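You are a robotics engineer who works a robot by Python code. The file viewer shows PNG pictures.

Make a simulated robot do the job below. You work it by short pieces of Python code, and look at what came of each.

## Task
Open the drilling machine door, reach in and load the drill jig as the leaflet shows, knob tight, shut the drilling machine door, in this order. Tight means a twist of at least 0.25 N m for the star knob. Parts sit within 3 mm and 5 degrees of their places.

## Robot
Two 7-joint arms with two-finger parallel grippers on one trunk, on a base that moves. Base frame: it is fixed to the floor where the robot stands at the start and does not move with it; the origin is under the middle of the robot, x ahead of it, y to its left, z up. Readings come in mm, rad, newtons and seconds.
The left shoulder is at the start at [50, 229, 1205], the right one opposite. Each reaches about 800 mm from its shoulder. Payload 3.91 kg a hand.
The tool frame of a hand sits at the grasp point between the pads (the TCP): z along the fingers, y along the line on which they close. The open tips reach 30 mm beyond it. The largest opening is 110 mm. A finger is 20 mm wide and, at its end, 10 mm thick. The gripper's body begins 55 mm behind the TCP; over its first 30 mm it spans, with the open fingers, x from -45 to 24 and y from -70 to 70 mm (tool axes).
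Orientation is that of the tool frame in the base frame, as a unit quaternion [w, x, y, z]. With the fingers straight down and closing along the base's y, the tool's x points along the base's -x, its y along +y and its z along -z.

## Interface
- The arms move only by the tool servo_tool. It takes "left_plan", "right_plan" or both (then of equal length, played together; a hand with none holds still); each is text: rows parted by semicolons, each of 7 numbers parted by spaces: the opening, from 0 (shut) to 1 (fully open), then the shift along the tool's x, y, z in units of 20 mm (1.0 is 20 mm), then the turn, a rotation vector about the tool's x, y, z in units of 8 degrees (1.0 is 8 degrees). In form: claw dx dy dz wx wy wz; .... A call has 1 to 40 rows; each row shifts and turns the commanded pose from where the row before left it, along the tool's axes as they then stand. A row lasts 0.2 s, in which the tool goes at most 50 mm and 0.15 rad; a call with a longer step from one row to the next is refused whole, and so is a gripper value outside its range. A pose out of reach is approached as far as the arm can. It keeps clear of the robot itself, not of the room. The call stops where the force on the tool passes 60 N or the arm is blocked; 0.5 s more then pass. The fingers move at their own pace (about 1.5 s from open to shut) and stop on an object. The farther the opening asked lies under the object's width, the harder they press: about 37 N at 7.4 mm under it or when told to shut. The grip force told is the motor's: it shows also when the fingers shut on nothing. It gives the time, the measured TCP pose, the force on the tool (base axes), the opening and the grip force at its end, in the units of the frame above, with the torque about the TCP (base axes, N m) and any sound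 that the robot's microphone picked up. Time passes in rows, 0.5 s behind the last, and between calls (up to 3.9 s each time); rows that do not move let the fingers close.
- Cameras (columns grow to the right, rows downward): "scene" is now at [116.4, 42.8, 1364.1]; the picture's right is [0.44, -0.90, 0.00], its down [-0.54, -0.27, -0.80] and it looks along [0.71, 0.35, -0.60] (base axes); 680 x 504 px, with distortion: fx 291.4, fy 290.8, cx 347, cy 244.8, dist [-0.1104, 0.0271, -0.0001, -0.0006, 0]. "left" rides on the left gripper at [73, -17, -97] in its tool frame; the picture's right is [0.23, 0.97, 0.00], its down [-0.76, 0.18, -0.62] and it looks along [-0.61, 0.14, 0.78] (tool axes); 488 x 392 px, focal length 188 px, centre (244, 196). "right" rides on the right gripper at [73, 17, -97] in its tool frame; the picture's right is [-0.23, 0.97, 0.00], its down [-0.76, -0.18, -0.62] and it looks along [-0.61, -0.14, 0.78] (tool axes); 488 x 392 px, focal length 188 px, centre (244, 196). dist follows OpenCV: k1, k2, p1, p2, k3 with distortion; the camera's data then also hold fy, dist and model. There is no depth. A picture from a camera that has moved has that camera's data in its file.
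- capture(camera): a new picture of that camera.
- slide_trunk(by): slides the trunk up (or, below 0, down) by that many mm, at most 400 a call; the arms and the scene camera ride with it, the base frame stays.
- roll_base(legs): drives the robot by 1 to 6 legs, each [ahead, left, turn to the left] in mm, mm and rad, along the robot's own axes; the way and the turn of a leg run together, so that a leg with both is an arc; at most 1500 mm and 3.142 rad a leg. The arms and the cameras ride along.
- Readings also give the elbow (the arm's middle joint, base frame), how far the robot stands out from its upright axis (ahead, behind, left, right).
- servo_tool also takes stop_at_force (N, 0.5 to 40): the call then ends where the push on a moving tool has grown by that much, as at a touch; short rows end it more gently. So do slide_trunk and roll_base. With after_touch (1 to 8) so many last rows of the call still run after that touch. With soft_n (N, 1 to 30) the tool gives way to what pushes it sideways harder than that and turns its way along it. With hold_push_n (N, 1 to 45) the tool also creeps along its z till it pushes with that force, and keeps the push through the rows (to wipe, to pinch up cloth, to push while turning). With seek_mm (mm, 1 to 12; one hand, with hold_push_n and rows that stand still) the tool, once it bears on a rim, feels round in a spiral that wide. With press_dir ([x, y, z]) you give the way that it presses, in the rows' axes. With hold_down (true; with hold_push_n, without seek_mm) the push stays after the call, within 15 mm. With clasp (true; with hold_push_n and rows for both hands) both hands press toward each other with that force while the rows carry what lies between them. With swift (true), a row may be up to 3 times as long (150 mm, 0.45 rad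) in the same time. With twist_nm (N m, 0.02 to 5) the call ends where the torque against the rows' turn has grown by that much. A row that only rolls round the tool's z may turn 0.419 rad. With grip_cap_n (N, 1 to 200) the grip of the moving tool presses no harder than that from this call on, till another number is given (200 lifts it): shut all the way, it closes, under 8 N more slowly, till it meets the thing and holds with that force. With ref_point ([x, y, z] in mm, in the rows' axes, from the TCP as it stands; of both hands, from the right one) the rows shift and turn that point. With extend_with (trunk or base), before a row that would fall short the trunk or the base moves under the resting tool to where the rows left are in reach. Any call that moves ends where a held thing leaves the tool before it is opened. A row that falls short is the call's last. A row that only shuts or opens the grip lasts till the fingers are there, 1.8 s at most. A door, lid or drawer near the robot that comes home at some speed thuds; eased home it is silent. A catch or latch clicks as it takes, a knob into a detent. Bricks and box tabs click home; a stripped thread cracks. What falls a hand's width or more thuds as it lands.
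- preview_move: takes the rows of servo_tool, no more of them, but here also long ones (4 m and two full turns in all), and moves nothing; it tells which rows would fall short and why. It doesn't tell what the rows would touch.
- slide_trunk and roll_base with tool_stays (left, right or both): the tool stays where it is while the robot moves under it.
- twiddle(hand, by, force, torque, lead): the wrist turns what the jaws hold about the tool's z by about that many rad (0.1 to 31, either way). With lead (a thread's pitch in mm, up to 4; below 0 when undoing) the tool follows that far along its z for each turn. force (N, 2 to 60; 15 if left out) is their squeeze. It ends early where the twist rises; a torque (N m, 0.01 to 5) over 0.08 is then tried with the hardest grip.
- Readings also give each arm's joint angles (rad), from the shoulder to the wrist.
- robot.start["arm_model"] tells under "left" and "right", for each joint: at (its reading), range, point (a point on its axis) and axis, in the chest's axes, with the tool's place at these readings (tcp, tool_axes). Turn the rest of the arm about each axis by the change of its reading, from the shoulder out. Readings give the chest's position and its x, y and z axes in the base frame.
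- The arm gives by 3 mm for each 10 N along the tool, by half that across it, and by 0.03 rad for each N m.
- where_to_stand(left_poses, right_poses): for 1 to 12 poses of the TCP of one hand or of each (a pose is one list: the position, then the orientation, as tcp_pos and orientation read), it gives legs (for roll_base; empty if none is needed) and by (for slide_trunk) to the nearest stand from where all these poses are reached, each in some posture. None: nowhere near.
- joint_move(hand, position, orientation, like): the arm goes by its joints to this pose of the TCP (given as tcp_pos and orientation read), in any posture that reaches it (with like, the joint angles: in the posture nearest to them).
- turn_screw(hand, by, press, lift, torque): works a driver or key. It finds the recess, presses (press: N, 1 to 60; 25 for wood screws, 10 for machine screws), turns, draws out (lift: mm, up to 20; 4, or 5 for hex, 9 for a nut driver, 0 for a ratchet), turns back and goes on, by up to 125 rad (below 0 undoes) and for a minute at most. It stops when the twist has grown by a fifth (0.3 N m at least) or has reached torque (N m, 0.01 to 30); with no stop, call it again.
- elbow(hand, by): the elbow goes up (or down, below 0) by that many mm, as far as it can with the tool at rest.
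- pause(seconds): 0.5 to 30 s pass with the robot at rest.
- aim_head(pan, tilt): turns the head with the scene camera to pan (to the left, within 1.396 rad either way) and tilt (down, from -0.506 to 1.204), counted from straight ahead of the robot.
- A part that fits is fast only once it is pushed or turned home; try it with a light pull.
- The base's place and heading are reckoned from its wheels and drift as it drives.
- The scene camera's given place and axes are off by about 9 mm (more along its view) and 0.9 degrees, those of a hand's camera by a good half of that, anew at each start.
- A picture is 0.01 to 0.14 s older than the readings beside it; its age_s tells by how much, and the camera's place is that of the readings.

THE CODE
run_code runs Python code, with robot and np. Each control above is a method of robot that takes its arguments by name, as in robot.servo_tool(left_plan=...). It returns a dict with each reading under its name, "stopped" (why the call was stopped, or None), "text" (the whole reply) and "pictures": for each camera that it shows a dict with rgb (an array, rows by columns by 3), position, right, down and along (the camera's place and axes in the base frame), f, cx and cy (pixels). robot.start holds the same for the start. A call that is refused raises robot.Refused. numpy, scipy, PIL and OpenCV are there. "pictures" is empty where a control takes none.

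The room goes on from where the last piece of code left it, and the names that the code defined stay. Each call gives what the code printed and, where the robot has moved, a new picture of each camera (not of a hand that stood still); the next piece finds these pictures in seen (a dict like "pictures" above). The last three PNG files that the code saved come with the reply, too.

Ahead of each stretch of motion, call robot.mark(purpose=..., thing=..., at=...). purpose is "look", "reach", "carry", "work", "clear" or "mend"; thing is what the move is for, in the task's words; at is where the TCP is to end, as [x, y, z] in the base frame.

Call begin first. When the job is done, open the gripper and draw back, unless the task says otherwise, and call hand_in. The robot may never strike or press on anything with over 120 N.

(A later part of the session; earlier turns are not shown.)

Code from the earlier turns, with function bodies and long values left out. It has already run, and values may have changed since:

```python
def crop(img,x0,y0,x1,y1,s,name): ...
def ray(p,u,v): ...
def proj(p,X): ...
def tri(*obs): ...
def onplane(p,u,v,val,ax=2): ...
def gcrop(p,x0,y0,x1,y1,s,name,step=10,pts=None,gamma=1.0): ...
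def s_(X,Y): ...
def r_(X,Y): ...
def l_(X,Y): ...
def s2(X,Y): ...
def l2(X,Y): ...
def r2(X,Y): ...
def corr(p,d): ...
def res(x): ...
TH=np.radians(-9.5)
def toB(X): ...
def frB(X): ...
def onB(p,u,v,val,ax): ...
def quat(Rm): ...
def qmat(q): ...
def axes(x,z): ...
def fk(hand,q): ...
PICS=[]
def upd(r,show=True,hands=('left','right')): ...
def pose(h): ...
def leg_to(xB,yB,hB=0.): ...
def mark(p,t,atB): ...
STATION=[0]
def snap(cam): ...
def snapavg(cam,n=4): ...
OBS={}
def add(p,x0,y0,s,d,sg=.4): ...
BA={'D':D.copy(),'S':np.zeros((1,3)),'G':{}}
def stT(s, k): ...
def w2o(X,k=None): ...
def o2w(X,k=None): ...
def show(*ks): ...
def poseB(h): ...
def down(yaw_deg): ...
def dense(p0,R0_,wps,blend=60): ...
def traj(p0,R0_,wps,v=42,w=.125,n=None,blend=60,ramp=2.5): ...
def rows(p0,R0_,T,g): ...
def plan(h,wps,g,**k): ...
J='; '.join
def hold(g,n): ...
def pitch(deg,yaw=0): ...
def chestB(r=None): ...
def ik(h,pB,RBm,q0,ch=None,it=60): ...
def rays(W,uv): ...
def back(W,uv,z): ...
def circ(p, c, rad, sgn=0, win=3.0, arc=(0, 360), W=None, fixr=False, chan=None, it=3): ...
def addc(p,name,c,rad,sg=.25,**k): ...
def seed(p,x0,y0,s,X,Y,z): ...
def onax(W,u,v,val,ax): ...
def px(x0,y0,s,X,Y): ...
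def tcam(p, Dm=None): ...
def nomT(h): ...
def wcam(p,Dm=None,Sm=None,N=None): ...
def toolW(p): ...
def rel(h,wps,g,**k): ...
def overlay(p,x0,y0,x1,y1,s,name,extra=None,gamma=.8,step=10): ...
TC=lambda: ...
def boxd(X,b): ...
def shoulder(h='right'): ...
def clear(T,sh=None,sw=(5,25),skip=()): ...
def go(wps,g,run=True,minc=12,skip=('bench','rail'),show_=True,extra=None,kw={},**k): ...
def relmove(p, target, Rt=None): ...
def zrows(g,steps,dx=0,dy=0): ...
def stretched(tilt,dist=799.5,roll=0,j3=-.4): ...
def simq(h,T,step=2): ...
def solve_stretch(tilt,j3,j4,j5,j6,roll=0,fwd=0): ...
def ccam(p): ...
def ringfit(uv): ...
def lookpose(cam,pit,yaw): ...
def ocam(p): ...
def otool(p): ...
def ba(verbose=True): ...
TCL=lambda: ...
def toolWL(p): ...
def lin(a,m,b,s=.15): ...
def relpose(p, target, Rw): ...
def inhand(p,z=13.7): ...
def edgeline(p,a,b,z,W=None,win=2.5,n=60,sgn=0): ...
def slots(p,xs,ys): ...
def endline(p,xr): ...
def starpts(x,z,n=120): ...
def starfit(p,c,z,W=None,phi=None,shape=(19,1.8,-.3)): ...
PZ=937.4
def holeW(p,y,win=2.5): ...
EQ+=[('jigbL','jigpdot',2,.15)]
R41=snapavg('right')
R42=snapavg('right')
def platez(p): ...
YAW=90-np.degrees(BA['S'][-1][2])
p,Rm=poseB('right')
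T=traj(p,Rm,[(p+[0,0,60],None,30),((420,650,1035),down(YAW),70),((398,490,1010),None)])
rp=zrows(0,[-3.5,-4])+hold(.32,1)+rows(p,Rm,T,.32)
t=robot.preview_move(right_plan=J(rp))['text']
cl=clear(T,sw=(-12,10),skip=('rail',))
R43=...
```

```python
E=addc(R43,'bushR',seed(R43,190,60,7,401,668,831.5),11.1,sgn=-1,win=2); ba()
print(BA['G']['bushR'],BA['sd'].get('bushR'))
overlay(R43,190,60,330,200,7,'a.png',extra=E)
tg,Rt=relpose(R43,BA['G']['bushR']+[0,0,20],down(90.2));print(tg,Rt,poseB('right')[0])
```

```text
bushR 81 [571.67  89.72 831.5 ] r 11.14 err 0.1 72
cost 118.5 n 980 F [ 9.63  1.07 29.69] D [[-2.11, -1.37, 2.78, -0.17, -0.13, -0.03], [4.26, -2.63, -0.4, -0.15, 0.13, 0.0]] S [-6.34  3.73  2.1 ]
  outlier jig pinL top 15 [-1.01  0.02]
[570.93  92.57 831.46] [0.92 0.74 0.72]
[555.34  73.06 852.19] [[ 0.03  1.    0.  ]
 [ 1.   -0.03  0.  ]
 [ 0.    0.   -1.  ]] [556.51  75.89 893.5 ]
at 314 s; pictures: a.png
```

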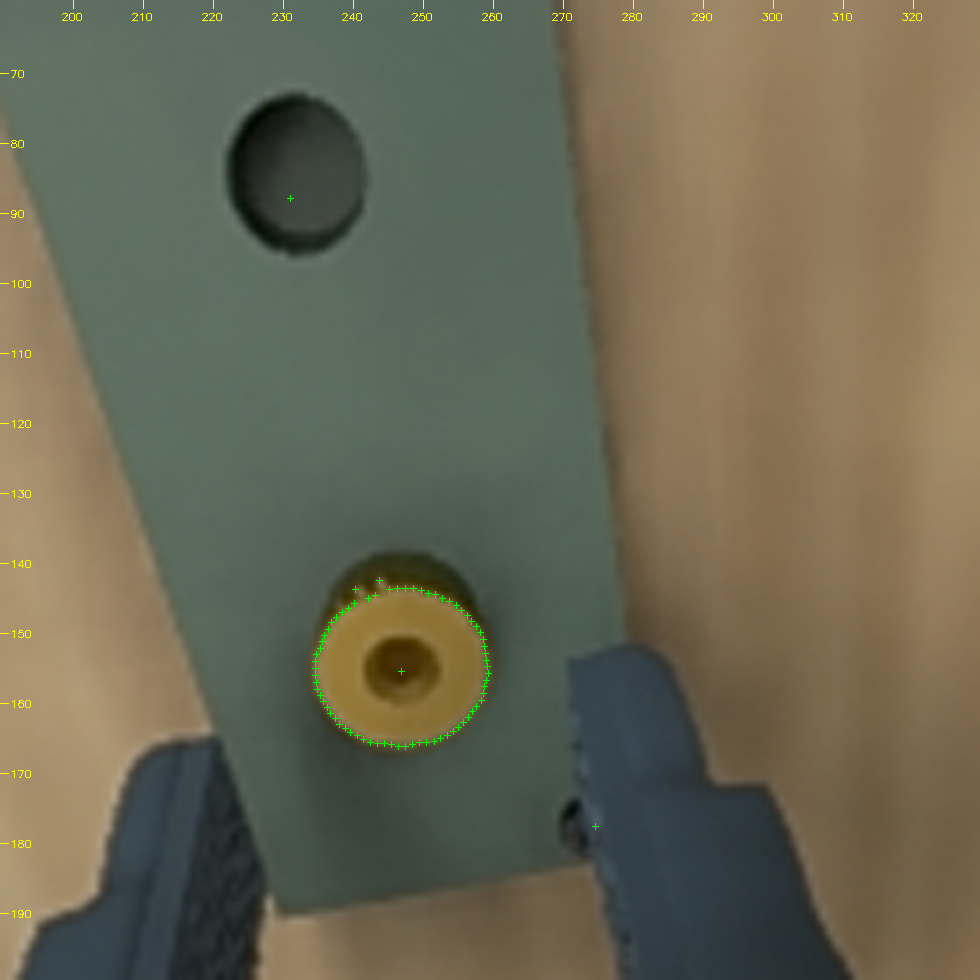

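```python
mark('reach','second drill bush',tg)
r=go([(tg,Rt)],(.32,.3,.1,1),v=15,extra=hold(0,1))
R44=snapavg('right')
for z in (19,20,21,22,23):
    c,rad,e,E=circ(R44,[0,0,z],11.1,W=TC(),sgn=-1);print(z,c,round(rad,2),round(e,2),len(E))
gcrop(R44,190,110,330,250,7,'a.png',pts=E)
```

```text
7 rows; {} every row is in reach
stopped: None | t 315.9 | base [210.7, 630.1, -0.194] | chest z 1178.8
right B [554.96  73.   851.6 ] x [0.031, 1.0, 0.002] z [0.001, 0.002, -1.0] w 20.3 g 37.4 F [ 0.92 -0.05 -0.6 ] T [ 0.   -0.01 -0.01] elb [ 273.46  145.94 1118.3 ] q [1.115, 1.14, -1.335, 0.997, -1.627, 1.318, -1.733]
  > right joints allow a turn about the tool's z of: [4.712, -1.222]
19 [ 1.66  0.16 19.  ] 10.93 0.09 66
20 [ 1.02  0.03 20.  ] 11.03 0.09 66
21 [ 0.4  -0.09 21.  ] 11.13 0.09 66
22 [-0.23 -0.21 22.  ] 11.22 0.1 66
23 [-0.86 -0.34 23.  ] 11.32 0.09 66
at 316 s; pictures: scene, right, a.png
```

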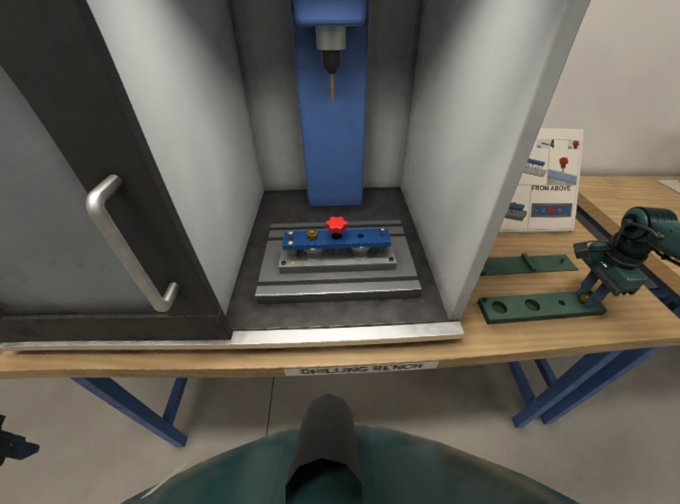

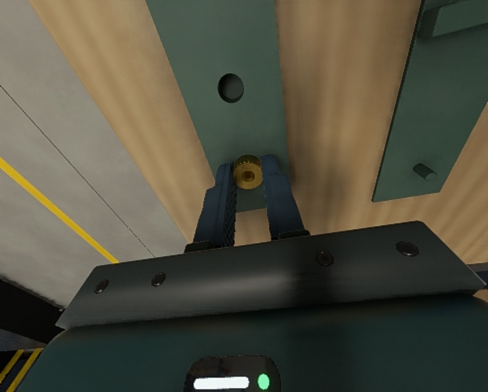

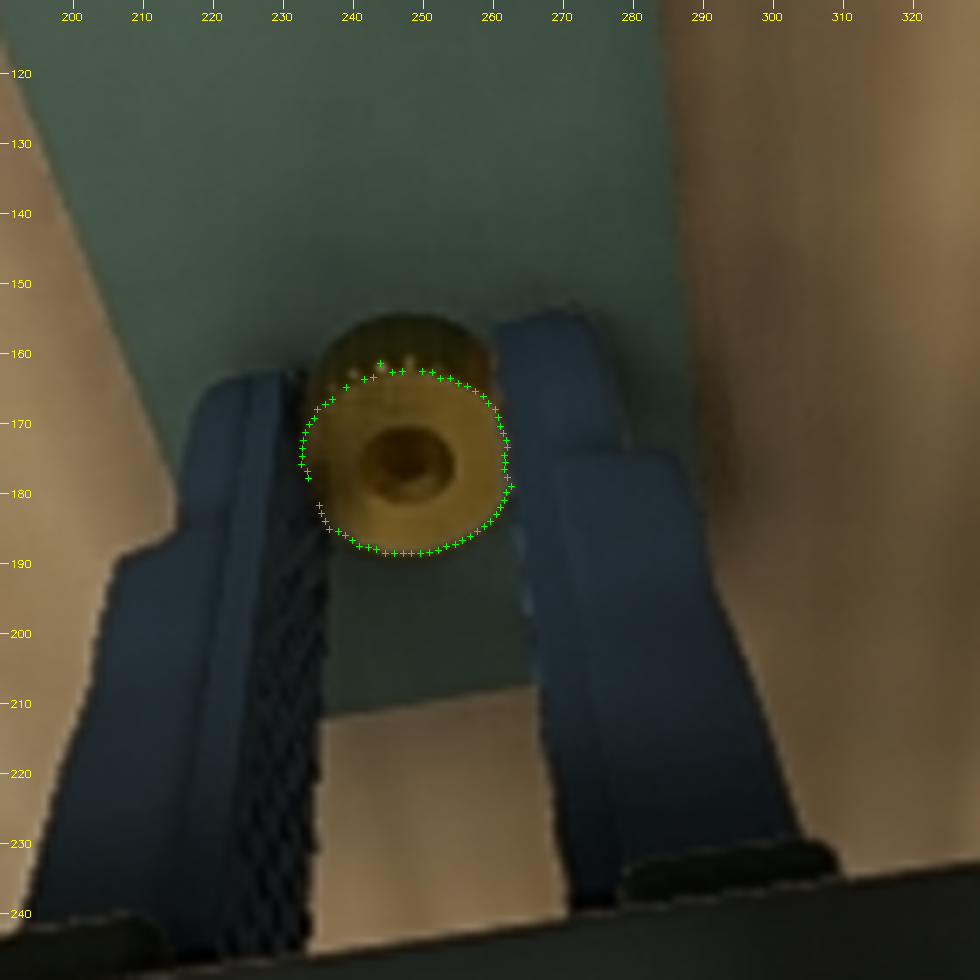

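```python
p,_=poseB('right')
mark('carry','second drill bush to the right hole of the plate',w2o([688.7,601.7,972]))
r=go([(p+[0,0,90],None,50),((430,220,1010),None,100),((405,400,1050),None)],0,v=42)
R45=snapavg('right')
for z in (20,21,22,23):
    c,rad,e,E=circ(R45,[0,0,z],11.1,W=TC(),sgn=0);print(z,c,round(rad,2),round(e,2),len(E))
gcrop(R45,190,110,330,250,7,'a.png',pts=E)
```

```text
14 rows; {'wallR': (45, 'hand', 11)} every row is in reach
stopped: None | t 319.3 | base [210.7, 630.2, -0.194] | chest z 1187.9
right B [ 405.11  400.76 1047.6 ] x [0.034, 0.999, -0.001] z [0.002, -0.001, -1.0] w 20.3 g 36.9 F [-0.    0.61 -1.1 ] T [ 0.01 -0.01  0.02] elb [ 272.27  136.71 1162.2 ] q [1.337, 1.18, -1.101, 2.384, -1.449, 1.806, -0.374]
  > right joints allow a turn about the tool's z of: [3.316, -2.618]
20 [ 1.24  0.09 20.  ] 10.9 0.13 70
21 [ 0.62 -0.03 21.  ] 10.99 0.15 70
22 [-0.02 -0.16 22.  ] 11.09 0.15 70
23 [-0.64 -0.28 23.  ] 11.18 0.15 70
at 319 s; pictures: scene, right, a.png
```

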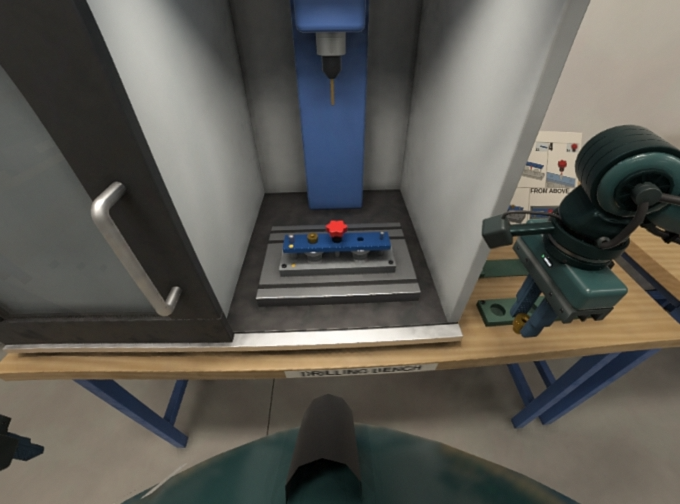

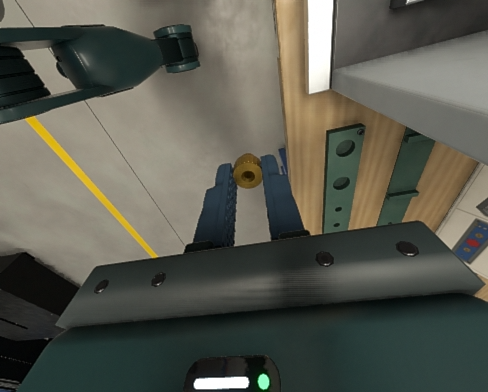

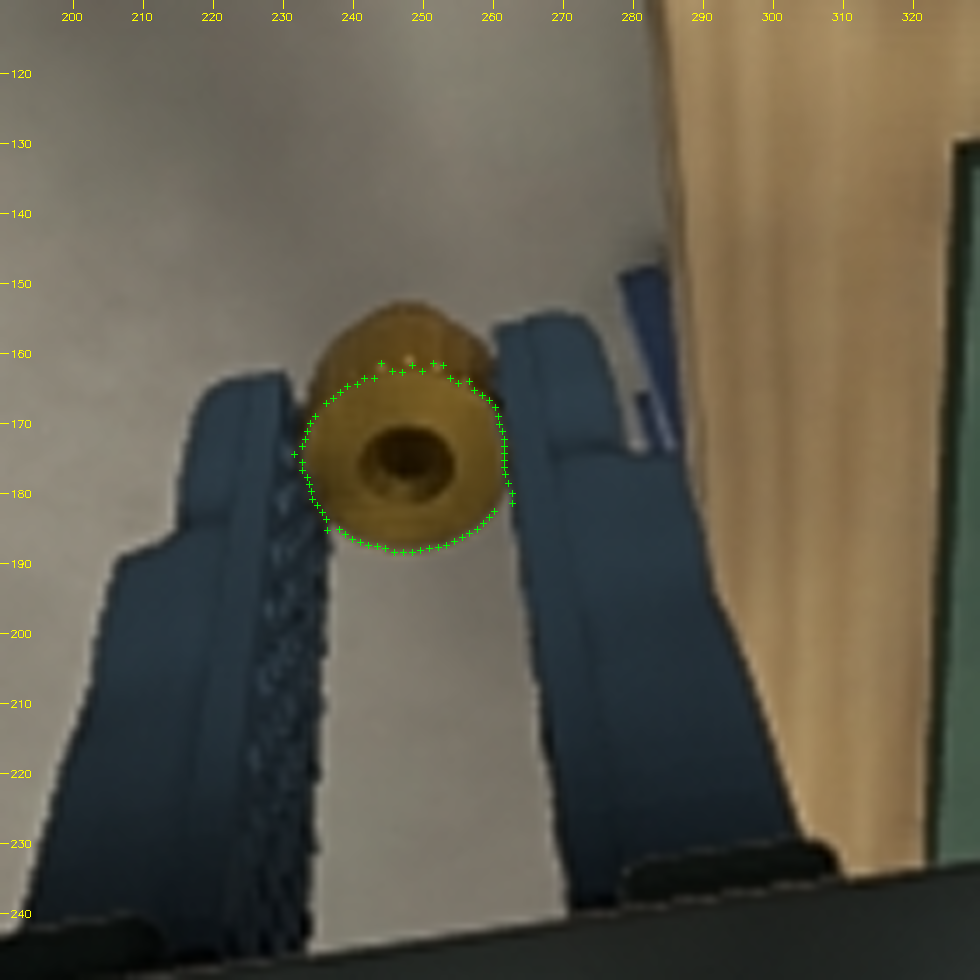

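```python
r=upd(robot.roll_base(legs=[leg_to(110,845,np.radians(-1.7))]),hands=['right']);STATION[0]+=1
YAW=90-np.degrees(BA['S'][-1][2]);h=w2o([688.7,601.7,PZ]);print(h,YAW)
go([((470,h[1]-5,1050),down(YAW),60),((h[0]-25,h[1],1045),None,40),((h[0],h[1],1015),None)],0,v=38,run=False)
```

```text
stopped: None | t 321.7 | base [250.1, 812.7, -0.204] | chest z 1188.6
right B [ 412.12  586.06 1047.7 ] x [0.038, 0.999, 0.002] z [0.001, 0.002, -1.0] w 20.3 g 36.6 F [0.15 0.33 0.3 ] T [-0.02 -0.02 -0.02] elb [ 279.23  327.17 1163.8 ] q [1.337, 1.182, -1.101, 2.384, -1.449, 1.806, -0.375]
[692.5  576.32 937.4 ] 87.89782986411771
11 rows; {'wallR': (25, 'fore', 7), 'head': (67, 'hand', 10)} every row is in reach
NOT RUN
at 322 s; pictures: scene, right, left
```

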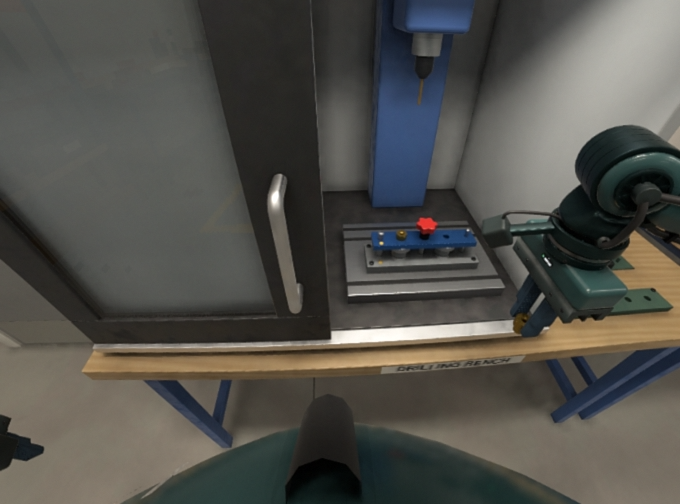

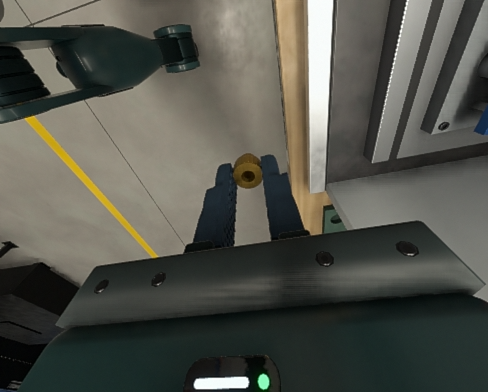

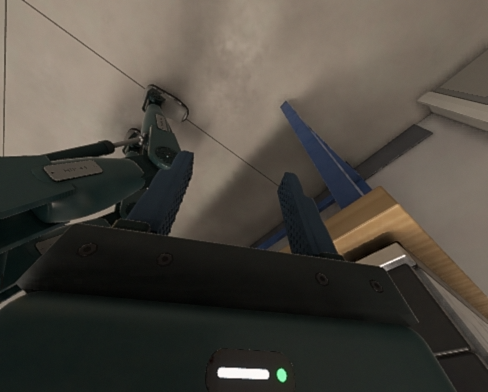

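```python
S20=snapavg('scene');ba()
overlay(S20,355,205,495,285,8,'a.png')
print({k:v.round(1).tolist() for k,v in BA['G'].items() if v[1]>450})
```

```text
cost 118.5 n 983 F [ 9.63  1.07 29.69] D [[-2.11, -1.37, 2.78, -0.17, -0.13, -0.03], [4.26, -2.63, -0.4, -0.15, 0.13, 0.0]] S [-6.34  3.73  2.1 ]
  outlier jig pinL top 15 [-1.01  0.02]
{'handle top': [460.0, 454.2, 1183.2], 'handle top door': [508.1, 462.3, 1183.5], 'handle bot door': [508.4, 462.3, 1004.0], 'jig dot': [663.4, 746.1, 892.8], 'jig screw': [661.4, 766.2, 894.1], 'jig pinL top': [689.2, 745.9, 954.3], 'bench FL': [477.4, 1357.8, 800.1], 'leg foot': [531.0, 1298.0, 1.3], 'label R top': [473.9, 462.5, 792.4], 'label L top': [474.9, 763.2, 792.8], 'holeR': [688.5, 601.2, 892.3], 'holeL': [689.0, 701.1, 892.3], 'winBR': [509.5, 505.1, 922.6], 'doorBL': [511.2, 883.7, 848.6], 'stud top': [688.8, 651.1, 960.0], 'jig screw FR': [660.0, 536.3, 894.1], 'jig screw BR': [716.4, 536.4, 894.0], 'pinR top': [688.2, 556.2, 955.2], 'drill tip': [875.0, 650.2, 1162.4], 'jig screw BL': [717.5, 765.9, 894.1], 'seatL': [689.0, 701.7, 925.7], 'jigbL': [689.5, 701.5, 937.1], 'jigpdot': [674.5, 746.5, 937.2]}
at 322 s; pictures: a.png
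```

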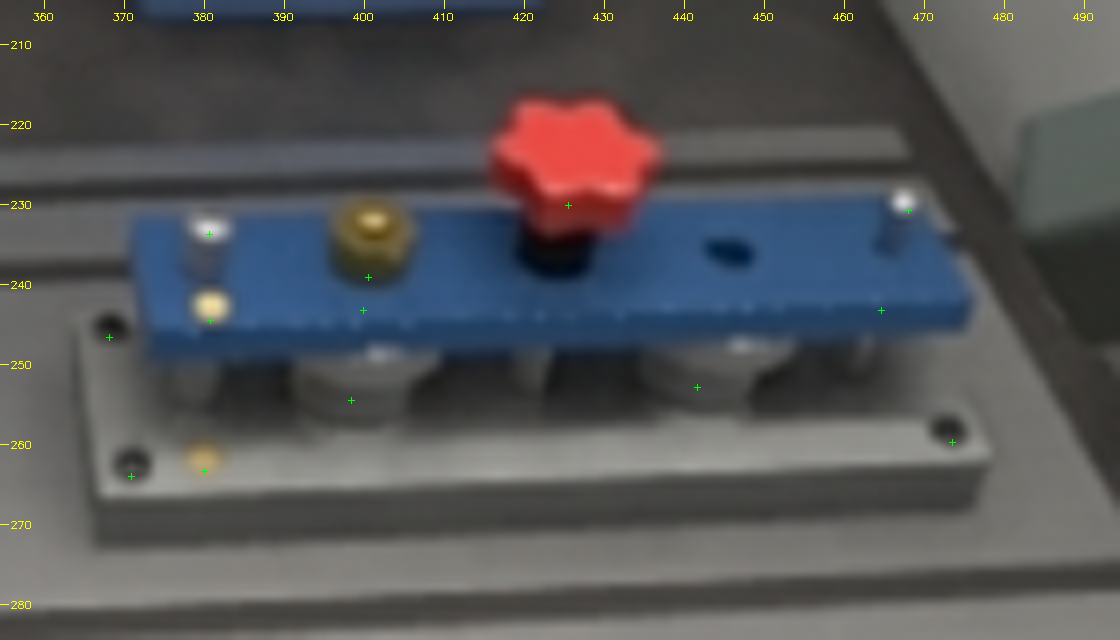

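```python
for k,(X,Y) in {'jig screw':(132,464),'jig screw BL':(111,327),'jig dot':(204,460),'jigpdot':(211,305),'jig screw FR':(947,430)}.items():
    OBS[k][S20['i']]=(355+X/8-.5,205+Y/8-.5,.5)
ba()
YAW=90-np.degrees(BA['S'][-1][2]);h=w2o([688.7,601.7,PZ]);print(h,YAW)
r=go([((470,h[1]+5,1050),down(YAW),60),((h[0]-25,h[1]+2,1045),None,40),((h[0],h[1],1012),None)],0,v=38)
R46=snapavg('right')
overlay(R46,190,70,330,210,7,'a.png',extra=proj(wcam(R46),[688.7,601.7,PZ]))
```

```text
cost 119.4 n 999 F [ 9.63  1.07 29.69] D [[-2.1, -1.36, 2.78, -0.17, -0.13, -0.03], [4.26, -2.62, -0.4, -0.15, 0.13, 0.0]] S [-10.86   4.46   2.1 ]
  outlier jig pinL top 15 [-0.99  0.02]
[690.18 575.91 937.4 ] 87.90169608366632
11 rows; {'wallR': (25, 'fore', 7), 'head': (69, 'hand', 10)} every row is in reach
stopped: None | t 324.4 | base [250.2, 813.1, -0.204] | chest z 1182.8
right B [ 691.51  576.64 1012.9 ] x [0.038, 0.999, -0.001] z [0.002, -0.001, -1.0] w 20.3 g 37.7 F [ 0.62  0.51 -0.5 ] T [-0.01  0.06  0.01] elb [ 420.43  452.19 1157.9 ] q [1.456, 0.564, -1.279, 1.126, -1.761, 1.735, -1.04]
  > right joints allow a turn about the tool's z of: [4.014, -1.92]
at 324 s; pictures: scene, right, a.png
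```

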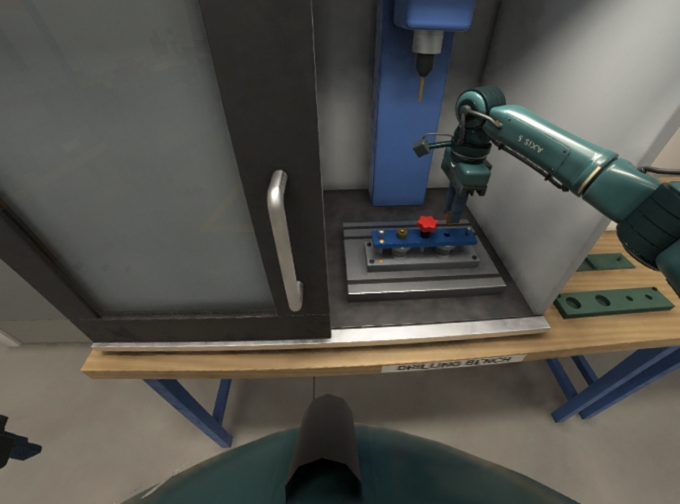

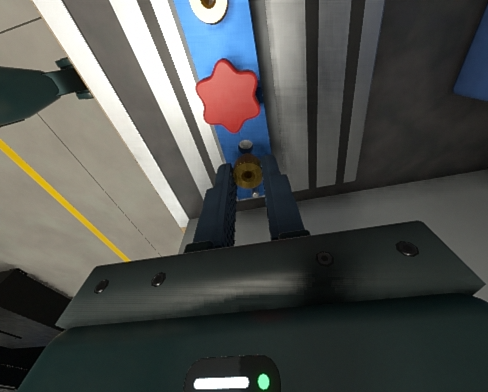

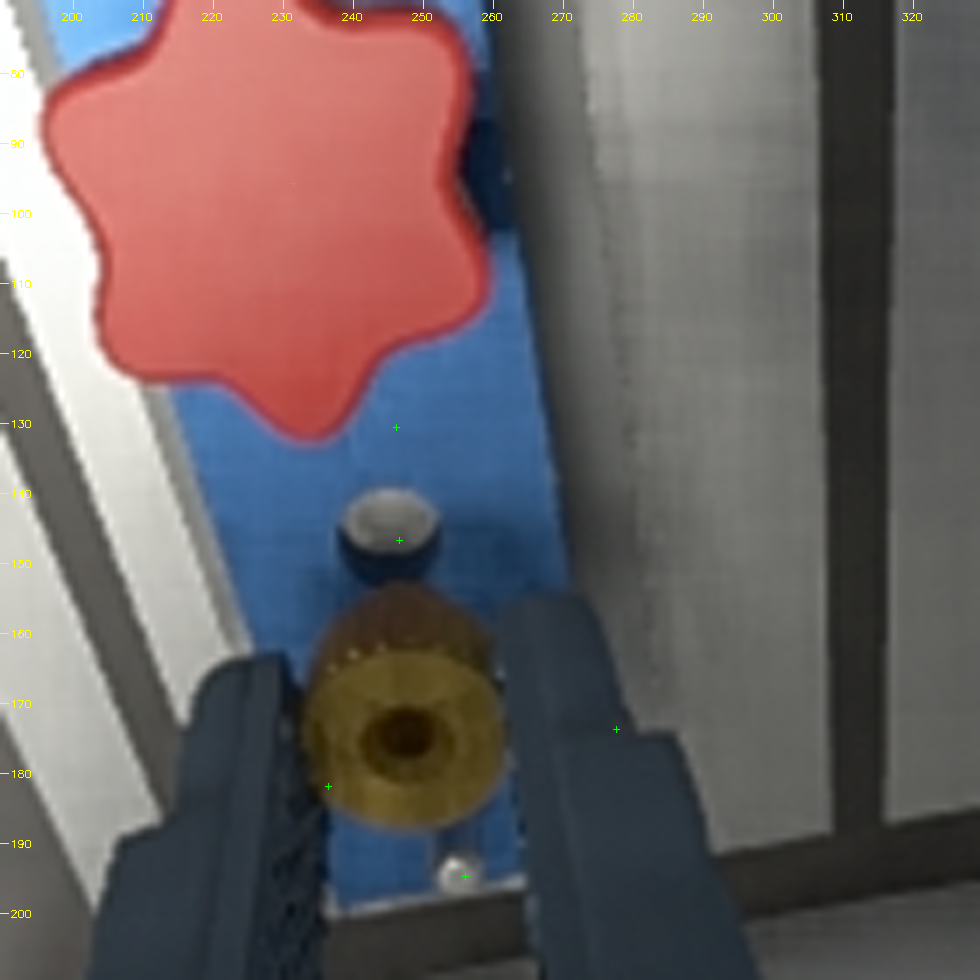

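```python
E=addc(R46,'jigbR',seed(R46,190,70,7,390,537,PZ),7.1,sgn=1,win=2,chan=(-1,0,1),sg=.15,arc=(-40,220))
OBS['pinR top'][R46['i']]=(190+459/7-.5,70+874/7-.5,.4)
EQ.append(('jigbR','jigbL',2,.2)) if not any(e[0]=='jigbR' for e in EQ) else print([e for e in EQ if 'jigbR' in e[:2]])
ba();t,Rm=toolW(R46);G=BA['G']['jigbR'];print(G,(G-t)@Rm,Rm.round(4))
for z in (73,74,75,76,77):
    c,rad,e,E2=circ(R46,[0,-1.5,z],7.1,W=TC(),sgn=1,win=2,chan=(-1,0,1),arc=(-130,130));print('hole',z,c,round(rad,2),round(e,2),len(E2))
for z in (20,21,22):
    c,rad,e,E3=circ(R46,[0,0,z],11.1,W=TC(),sgn=0);print('bush',z,c,round(rad,2),round(e,2),len(E3))
gcrop(R46,220,130,280,195,14,'a.png',pts=np.r_[E,E3])
```

```text
jigbR 85 [687.51 602.27 937.4 ] r 7.03 err 0.08 72
cost 119.8 n 1012 F [ 9.63  1.08 29.69] D [[-2.09, -1.34, 2.76, -0.16, -0.13, -0.03], [4.26, -2.62, -0.41, -0.14, 0.13, 0.0]] S [-10.08   4.16   2.1 ]
  outlier jig pinL top 15 [-0.97  0.02]
[688.44 601.97 937.51] [-0.29 -1.93 75.08] [[ 0.  1.  0.]
 [ 1. -0. -0.]
 [-0.  0. -1.]]
hole 73 [ 0.59 -1.77 73.  ] 6.95 0.1 72
hole 74 [ 0.16 -1.86 74.  ] 6.99 0.09 72
hole 75 [-0.28 -1.96 75.  ] 7.04 0.1 72
hole 76 [-0.71 -2.05 76.  ] 7.07 0.09 72
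hole 77 [-1.16 -2.14 77.  ] 7.12 0.09 72
bush 20 [ 1.25 -0.01 20.  ] 10.89 0.18 69
bush 21 [ 0.6  -0.11 21.  ] 10.98 0.19 69
bush 22 [-0.01 -0.25 22.  ] 11.07 0.22 69
at 324 s; pictures: a.png
```

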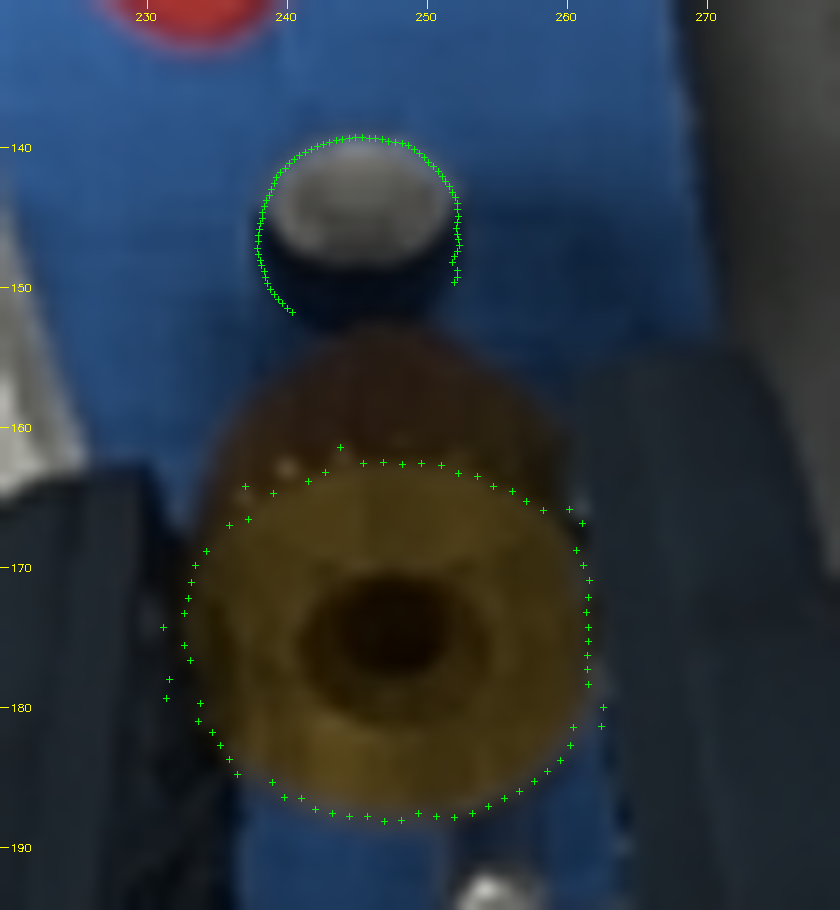

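```python
r=upd(robot.servo_tool(right_plan=J(zrows(0,[5]*5+[3]+[2]*10,dx=-.65,dy=-1.85)),stop_at_force=12),hands=['right'])
R47=snapavg('right');S21=snapavg('scene')
gcrop(R47,190,100,330,240,7,'a.png');gcrop(S21,400,190,500,270,10,'b.png')
```

```text
stopped: stopped in row 16 (right hand): the force on the tool changed by as much as was asked; the commanded pose now lies on the row's line, as far along as the tool got | t 328.4 | base [250.2, 813.1, -0.204] | chest z 1182.7
right B [689.85 576.26 971.5 ] x [0.038, 0.999, -0.001] z [0.002, -0.001, -1.0] w 20.3 g 36.4 F [-0.49 -1.91  2.2 ] T [-0.05  0.03 -0.02] elb [ 416.98  448.57 1137.9 ] q [1.388, 0.574, -1.299, 1.138, -1.784, 1.66, -1.038]
  > right joints allow a turn about the tool's z of: [4.014, -1.92]
  > stopped in row 16 (right hand): the force on the tool changed by as much as was asked; the commanded pose now lies on the row's line, as far along as the tool got
at 328 s; pictures: scene, right, a.png, b.png
```

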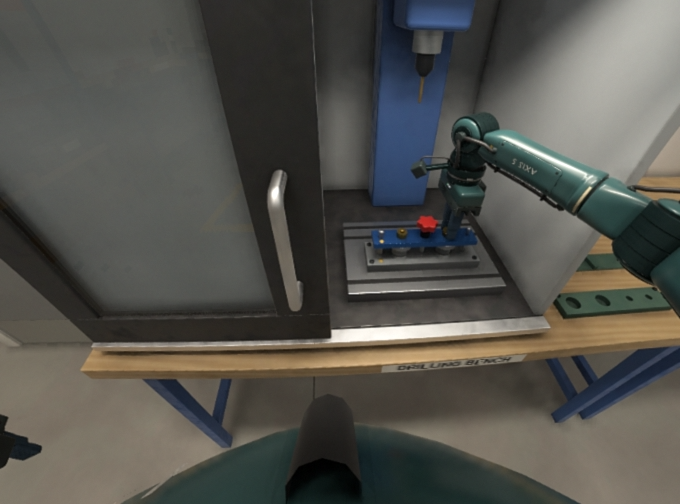

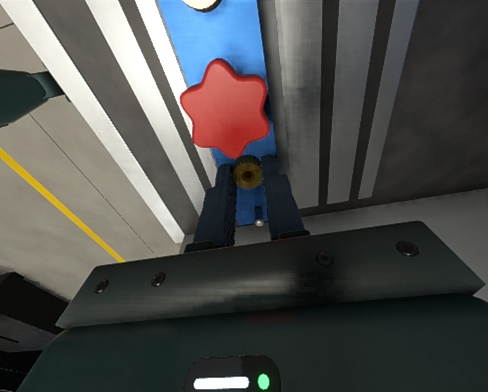

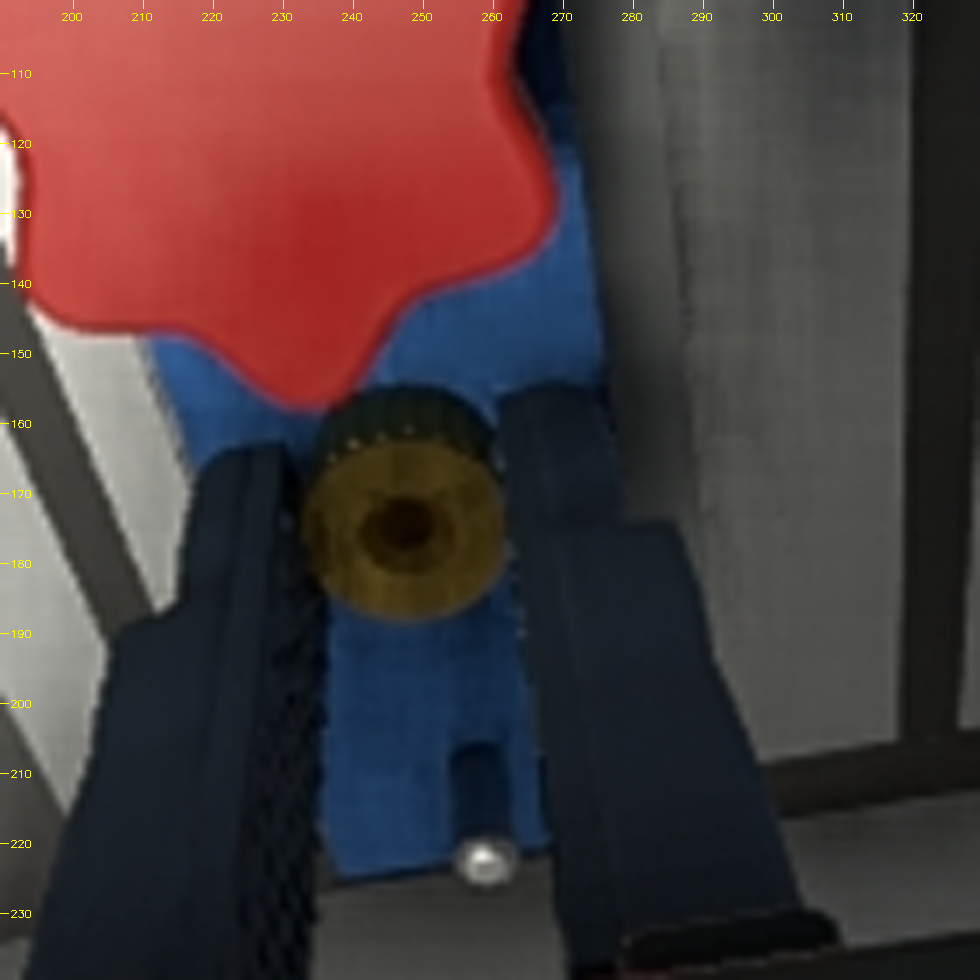

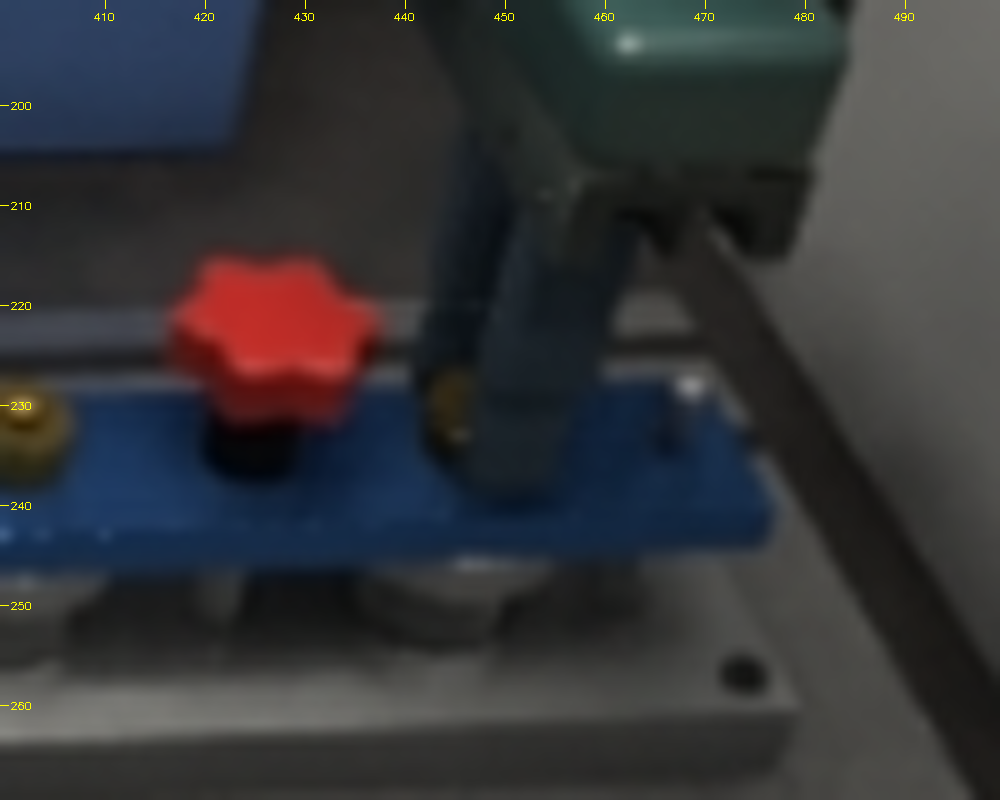

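```python
print(w2o([460,903,1105]),w2o([460,461,1105]),chestB())
print([ (j['range'],j['point']) for j in robot.start['arm_model']['right']['joints']] if 'joints' in robot.start['arm_model']['right'] else robot.start['arm_model']['right'])
```

```text
[ 471.89  885.7  1105.  ] [ 455.69  444.   1105.  ] (array([ 113.29,  844.38, 1182.7 ]), array([[ 1.  ,  0.04, -0.  ],
       [-0.04,  1.  , -0.  ],
       [ 0.  ,  0.  ,  1.  ]]))
{'at': [2.11167, 0.14224, -1.13167, 1.59872, -0.96063, 1.9984, -1.42401], 'range': [[-1.15192, 2.96706], [-0.40143, 2.56563], [-2.56563, 2.56563], [0.03491, 2.51327], [-2.86234, 2.86234], [-2.00713, 2.00713], [-3.00197, 3.00197]], 'point': [[50.0, -164.6, 0.0], [50.0, -229.0, 0.0], [128.9, -242.2, 47.4], [310.9, -255.0, 166.6], [315.1, -171.0, 217.0], [288.1, 12.5, 301.9], [288.1, 12.6, 246.9]], 'axis': [[0.0, -1.0, 0.0], [0.5148, 0.0, -0.8573], [0.8486, -0.1418, 0.5096], [-0.5177, -0.4208, 0.7449], [-0.1325, 0.8996, 0.4161], [-0.9894, -0.1455, -0.0005], [0.0003, 0.0016, -1.0]], 'slides': [False, False, False, False, False, False, False], 'tcp': [288.1, 12.8, 111.9], 'tool_axes': [[-1.0, 0.0009, -0.0003], [0.0009, 1.0, 0.0016], [0.0003, 0.0016, -1.0]]}
at 328 s; pictures: none, as the robot has not moved
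```

```python
p0,R0=poseB('right')
def test(pt,yw,zt,verbose=False):
    Rg=pitch(pt,yw);A=w2o([460,903,zt]);Bc=w2o([460,461,zt]);z=Rg[:,2]
    T=traj(p0,R0,[(p0+[0,0,62],None,30),((450,640,1075),None,90),(A-75*z+[-10,-70,0],Rg,50),(A-55*z,Rg,20),(A,Rg)],v=45)
    T2=[(A+(Bc-A)*k/8,Rg) for k in range(1,9)]+[(Bc-70*z,Rg)]
    rp=rows(p0,R0,T+T2,.32)
    t=robot.preview_move(right_plan=J(rp))['text'];print(pt,yw,zt,len(T),len(rp),t[:300])
    if verbose: simq('right',T+T2,2)
for pt,yw,zt in [(45,-2,1150),(55,-2,1155),(65,-2,1165),(45,20,1145),(50,30,1145),(35,30,1105),(35,40,1105)]:
    test(pt,yw,zt)
test(55,-2,1155,True)
```

```text
45 -2 1150 26 35 right hand would fall short: row 30, 31, 32, 33, 34, 35 (row 30: joint 4 at its end (1 is at the shoulder); short by 47.0 mm and 0.0 rad; another posture of the arm reaches the last pose; with extend_with the robot looks for a place from which the rows are in reach)
55 -2 1155 26 35 every row is in reach
65 -2 1165 25 34 every row is in reach
45 20 1145 29 38 right hand would fall short: row 32, 33, 34, 35, 36, 37, 38 (row 32: joint 4 at its end (1 is at the shoulder); short by 28.0 mm and 0.0 rad; another posture of the arm reaches the last pose; with extend_with the robot looks for a place from which the rows are in reach)
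50 30 1145 30 39 right hand would fall short: row 37, 38, 39 (row 37: joint 7 at its end (1 is at the shoulder); short by 24.0 mm and 0.0 rad; another posture of the arm reaches the last pose; with extend_with the robot looks for a place from which the rows are in reach)
35 30 1105 31 40 right hand would fall short: row 17, 18, 19, 20, 21, 22, 23, 24, 25, 26, 27, 28, 33, 34, 35, 36, 37, 38, 39, 40 (row 17: joint 4 at its end (1 is at the shoulder); short by 3.0 mm and 0.052 rad; another posture of the arm reaches the last pose; with extend_with the robot looks for a place from which
Traceback (most recent call last):
  File "code106", line 10, in <module>
    test(pt,yw,zt)
    ~~~~^^^^^^^^^^
  File "code106", line 7, in test
    t=robot.preview_move(right_plan=J(rp))['text'];print(pt,yw,zt,len(T),len(rp),t[:300])
      ~~~~~~~~~~~~~~~~~~^^^^^^^^^^^^^^^^^^
Refused: the rows must be a list of 1 to 40 entries
at 328 s; pictures: scene
```

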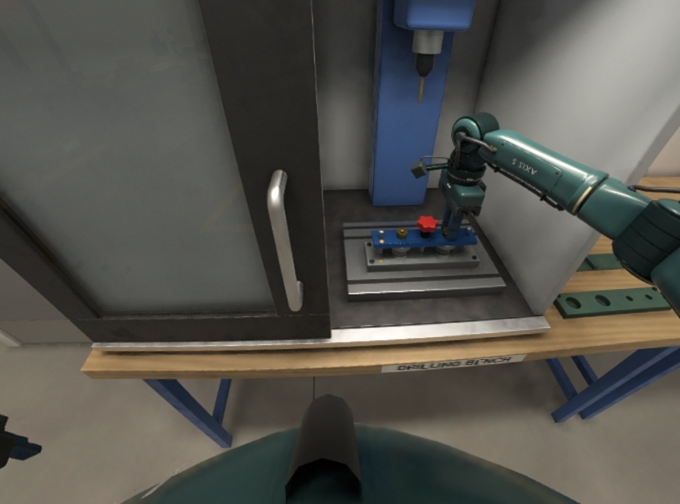

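```python
L=np.array([760,130,900.]);out=[]
for p in PICS:
    W=wcam(p);d=L-W['position']
    if d@W['along']>50:
        u,v=proj(W,L)[0];H_,W_=p['rgb'].shape[:2]
        if 20<u<W_-20 and 20<v<H_-20: out.append((p['i'],p['cam'],round(np.linalg.norm(d)),round(u),round(v),round(p['f']/(d@W['along']),2)))
print(out)
import os;print([f for f in os.listdir('.') if f.endswith('png')])
```

```text
[(0, 'scene', 807, 472, 251, np.float64(0.39)), (1, 'right', 756, 270, 223, np.float64(0.25)), (2, 'left', 805, 93, 196, np.float64(0.3)), (3, 'scene', 850, 583, 285, np.float64(0.46)), (5, 'right', 800, 206, 231, np.float64(0.24)), (6, 'scene', 850, 583, 285, np.float64(0.46)), (7, 'left', 639, 163, 87, np.float64(0.36)), (8, 'right', 295, 447, 189, np.float64(0.94)), (9, 'scene', 850, 582, 284, np.float64(0.46)), (10, 'scene', 850, 582, 285, np.float64(0.46)), (13, 'scene', 984, 451, 191, np.float64(0.32)), (14, 'right', 723, 401, 298, np.float64(0.37)), (15, 'right', 691, 342, 305, np.float64(0.35)), (16, 'scene', 984, 450, 192, np.float64(0.32)), (18, 'scene', 984, 450, 192, np.float64(0.32)), (22, 'right', 673, 316, 326, np.float64(0.36)), (23, 'right', 660, 324, 352, np.float64(0.39)), (24, 'scene', 985, 450, 192, np.float64(0.32)), (26, 'right', 870, 213, 350, np.float64(0.28)), (29, 'scene', 971, 424, 156, np.float64(0.32)), (30, 'left', 922, 288, 122, np.float64(0.22)), (33, 'left', 632, 235, 213, np.float64(0.3)), (36, 'left', 575, 220, 211, np.float64(0.33)), (38, 'left', 668, 193, 228, np.float64(0.3)), (40, 'scene', 867, 433, 192, np.float64(0.36)), (41, 'left', 631, 188, 241, np.float64(0.32)), (42, 'left', 645, 283, 290, np.float64(0.33)), (44, 'scene', 708, 427, 233, np.float64(0.43)), (45, 'left', 582, 228, 317, np.float64(0.39)), (46, 'right', 195, 321, 257, np.float64(1.09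)), (47, 'left', 572, 227, 343, np.float64(0.42)), (48, 'right', 173, 352, 342, np.float64(1.51)), (49, 'scene', 709, 427, 234, np.float64(0.43)), (50, 'right', 171, 351, 343, np.float64(1.53)), (51, 'right', 723, 418, 284, np.float64(0.37)), (52, 'scene', 989, 600, 224, np.float64(0.41)), (53, 'right', 637, 338, 309, np.float64(0.37)), (54, 'right', 626, 317, 318, np.float64(0.38)), (55, 'scene', 989, 600, 223, np.float64(0.41)), (56, 'right', 615, 323, 337, np.float64(0.4)), (57, 'scene', 989, 600, 223, np.float64(0.41)), (58, 'scene', 989, 600, 224, np.float64(0.41)), (59, 'scene', 725, 439, 232, np.float64(0.42)), (63, 'right', 725, 415, 280, np.float64(0.37)), (64, 'scene', 999, 602, 223, np.float64(0.4)), (65, 'right', 643, 310, 298, np.float64(0.35)), (66, 'right', 625, 315, 317, np.float64(0.38)), (67, 'scene', 999, 601, 223, np.float64(0.4)), (68, 'right', 623, 316, 319, np.float64(0.38)), (70, 'scene', 999, 601, 224, np.float64(0.4)), (72, 'scene', 999, 601, 224, np.float64(0.4)), (75, 'right', 664, 430, 270, np.float64(0.41)), (76, 'right', 678, 312, 316, np.float64(0.34)), (77, 'right', 672, 316, 329, np.float64(0.36)), (78, 'right', 669, 317, 333, np.float64(0.36)), (79, 'right', 669, 317, 333, np.float64(0.36)), (80, 'scene', 992, 597, 224, np.float64(0.4)), (83, 'right', 550, 458, 228, np.float64(0.52)), (84, 'scene', 996, 600, 224, np.float64(0.4)), (85, 'right', 586, 313, 302, np.float64(0.39)), (86, 'right', 572, 318, 320, np.float64(0.41)), (87, 'scene', 994, 601, 223, np.float64(0.4))]
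['a.png', 'c.png', 'b.png']
at 328 s; pictures: none, as the robot has not moved
```

```python
from PIL import Image
Image.fromarray(PICS[8]['rgb']).resize((976,784),Image.LANCZOS).save('a.png')
Image.fromarray(PICS[46]['rgb']).resize((976,784),Image.LANCZOS).save('b.png')
Image.fromarray(PICS[44]['rgb'][130:290,340:540]).resize((1200,960),Image.LANCZOS).save('c.png')
```

```text
at 328 s; pictures: a.png, b.png, c.png
```

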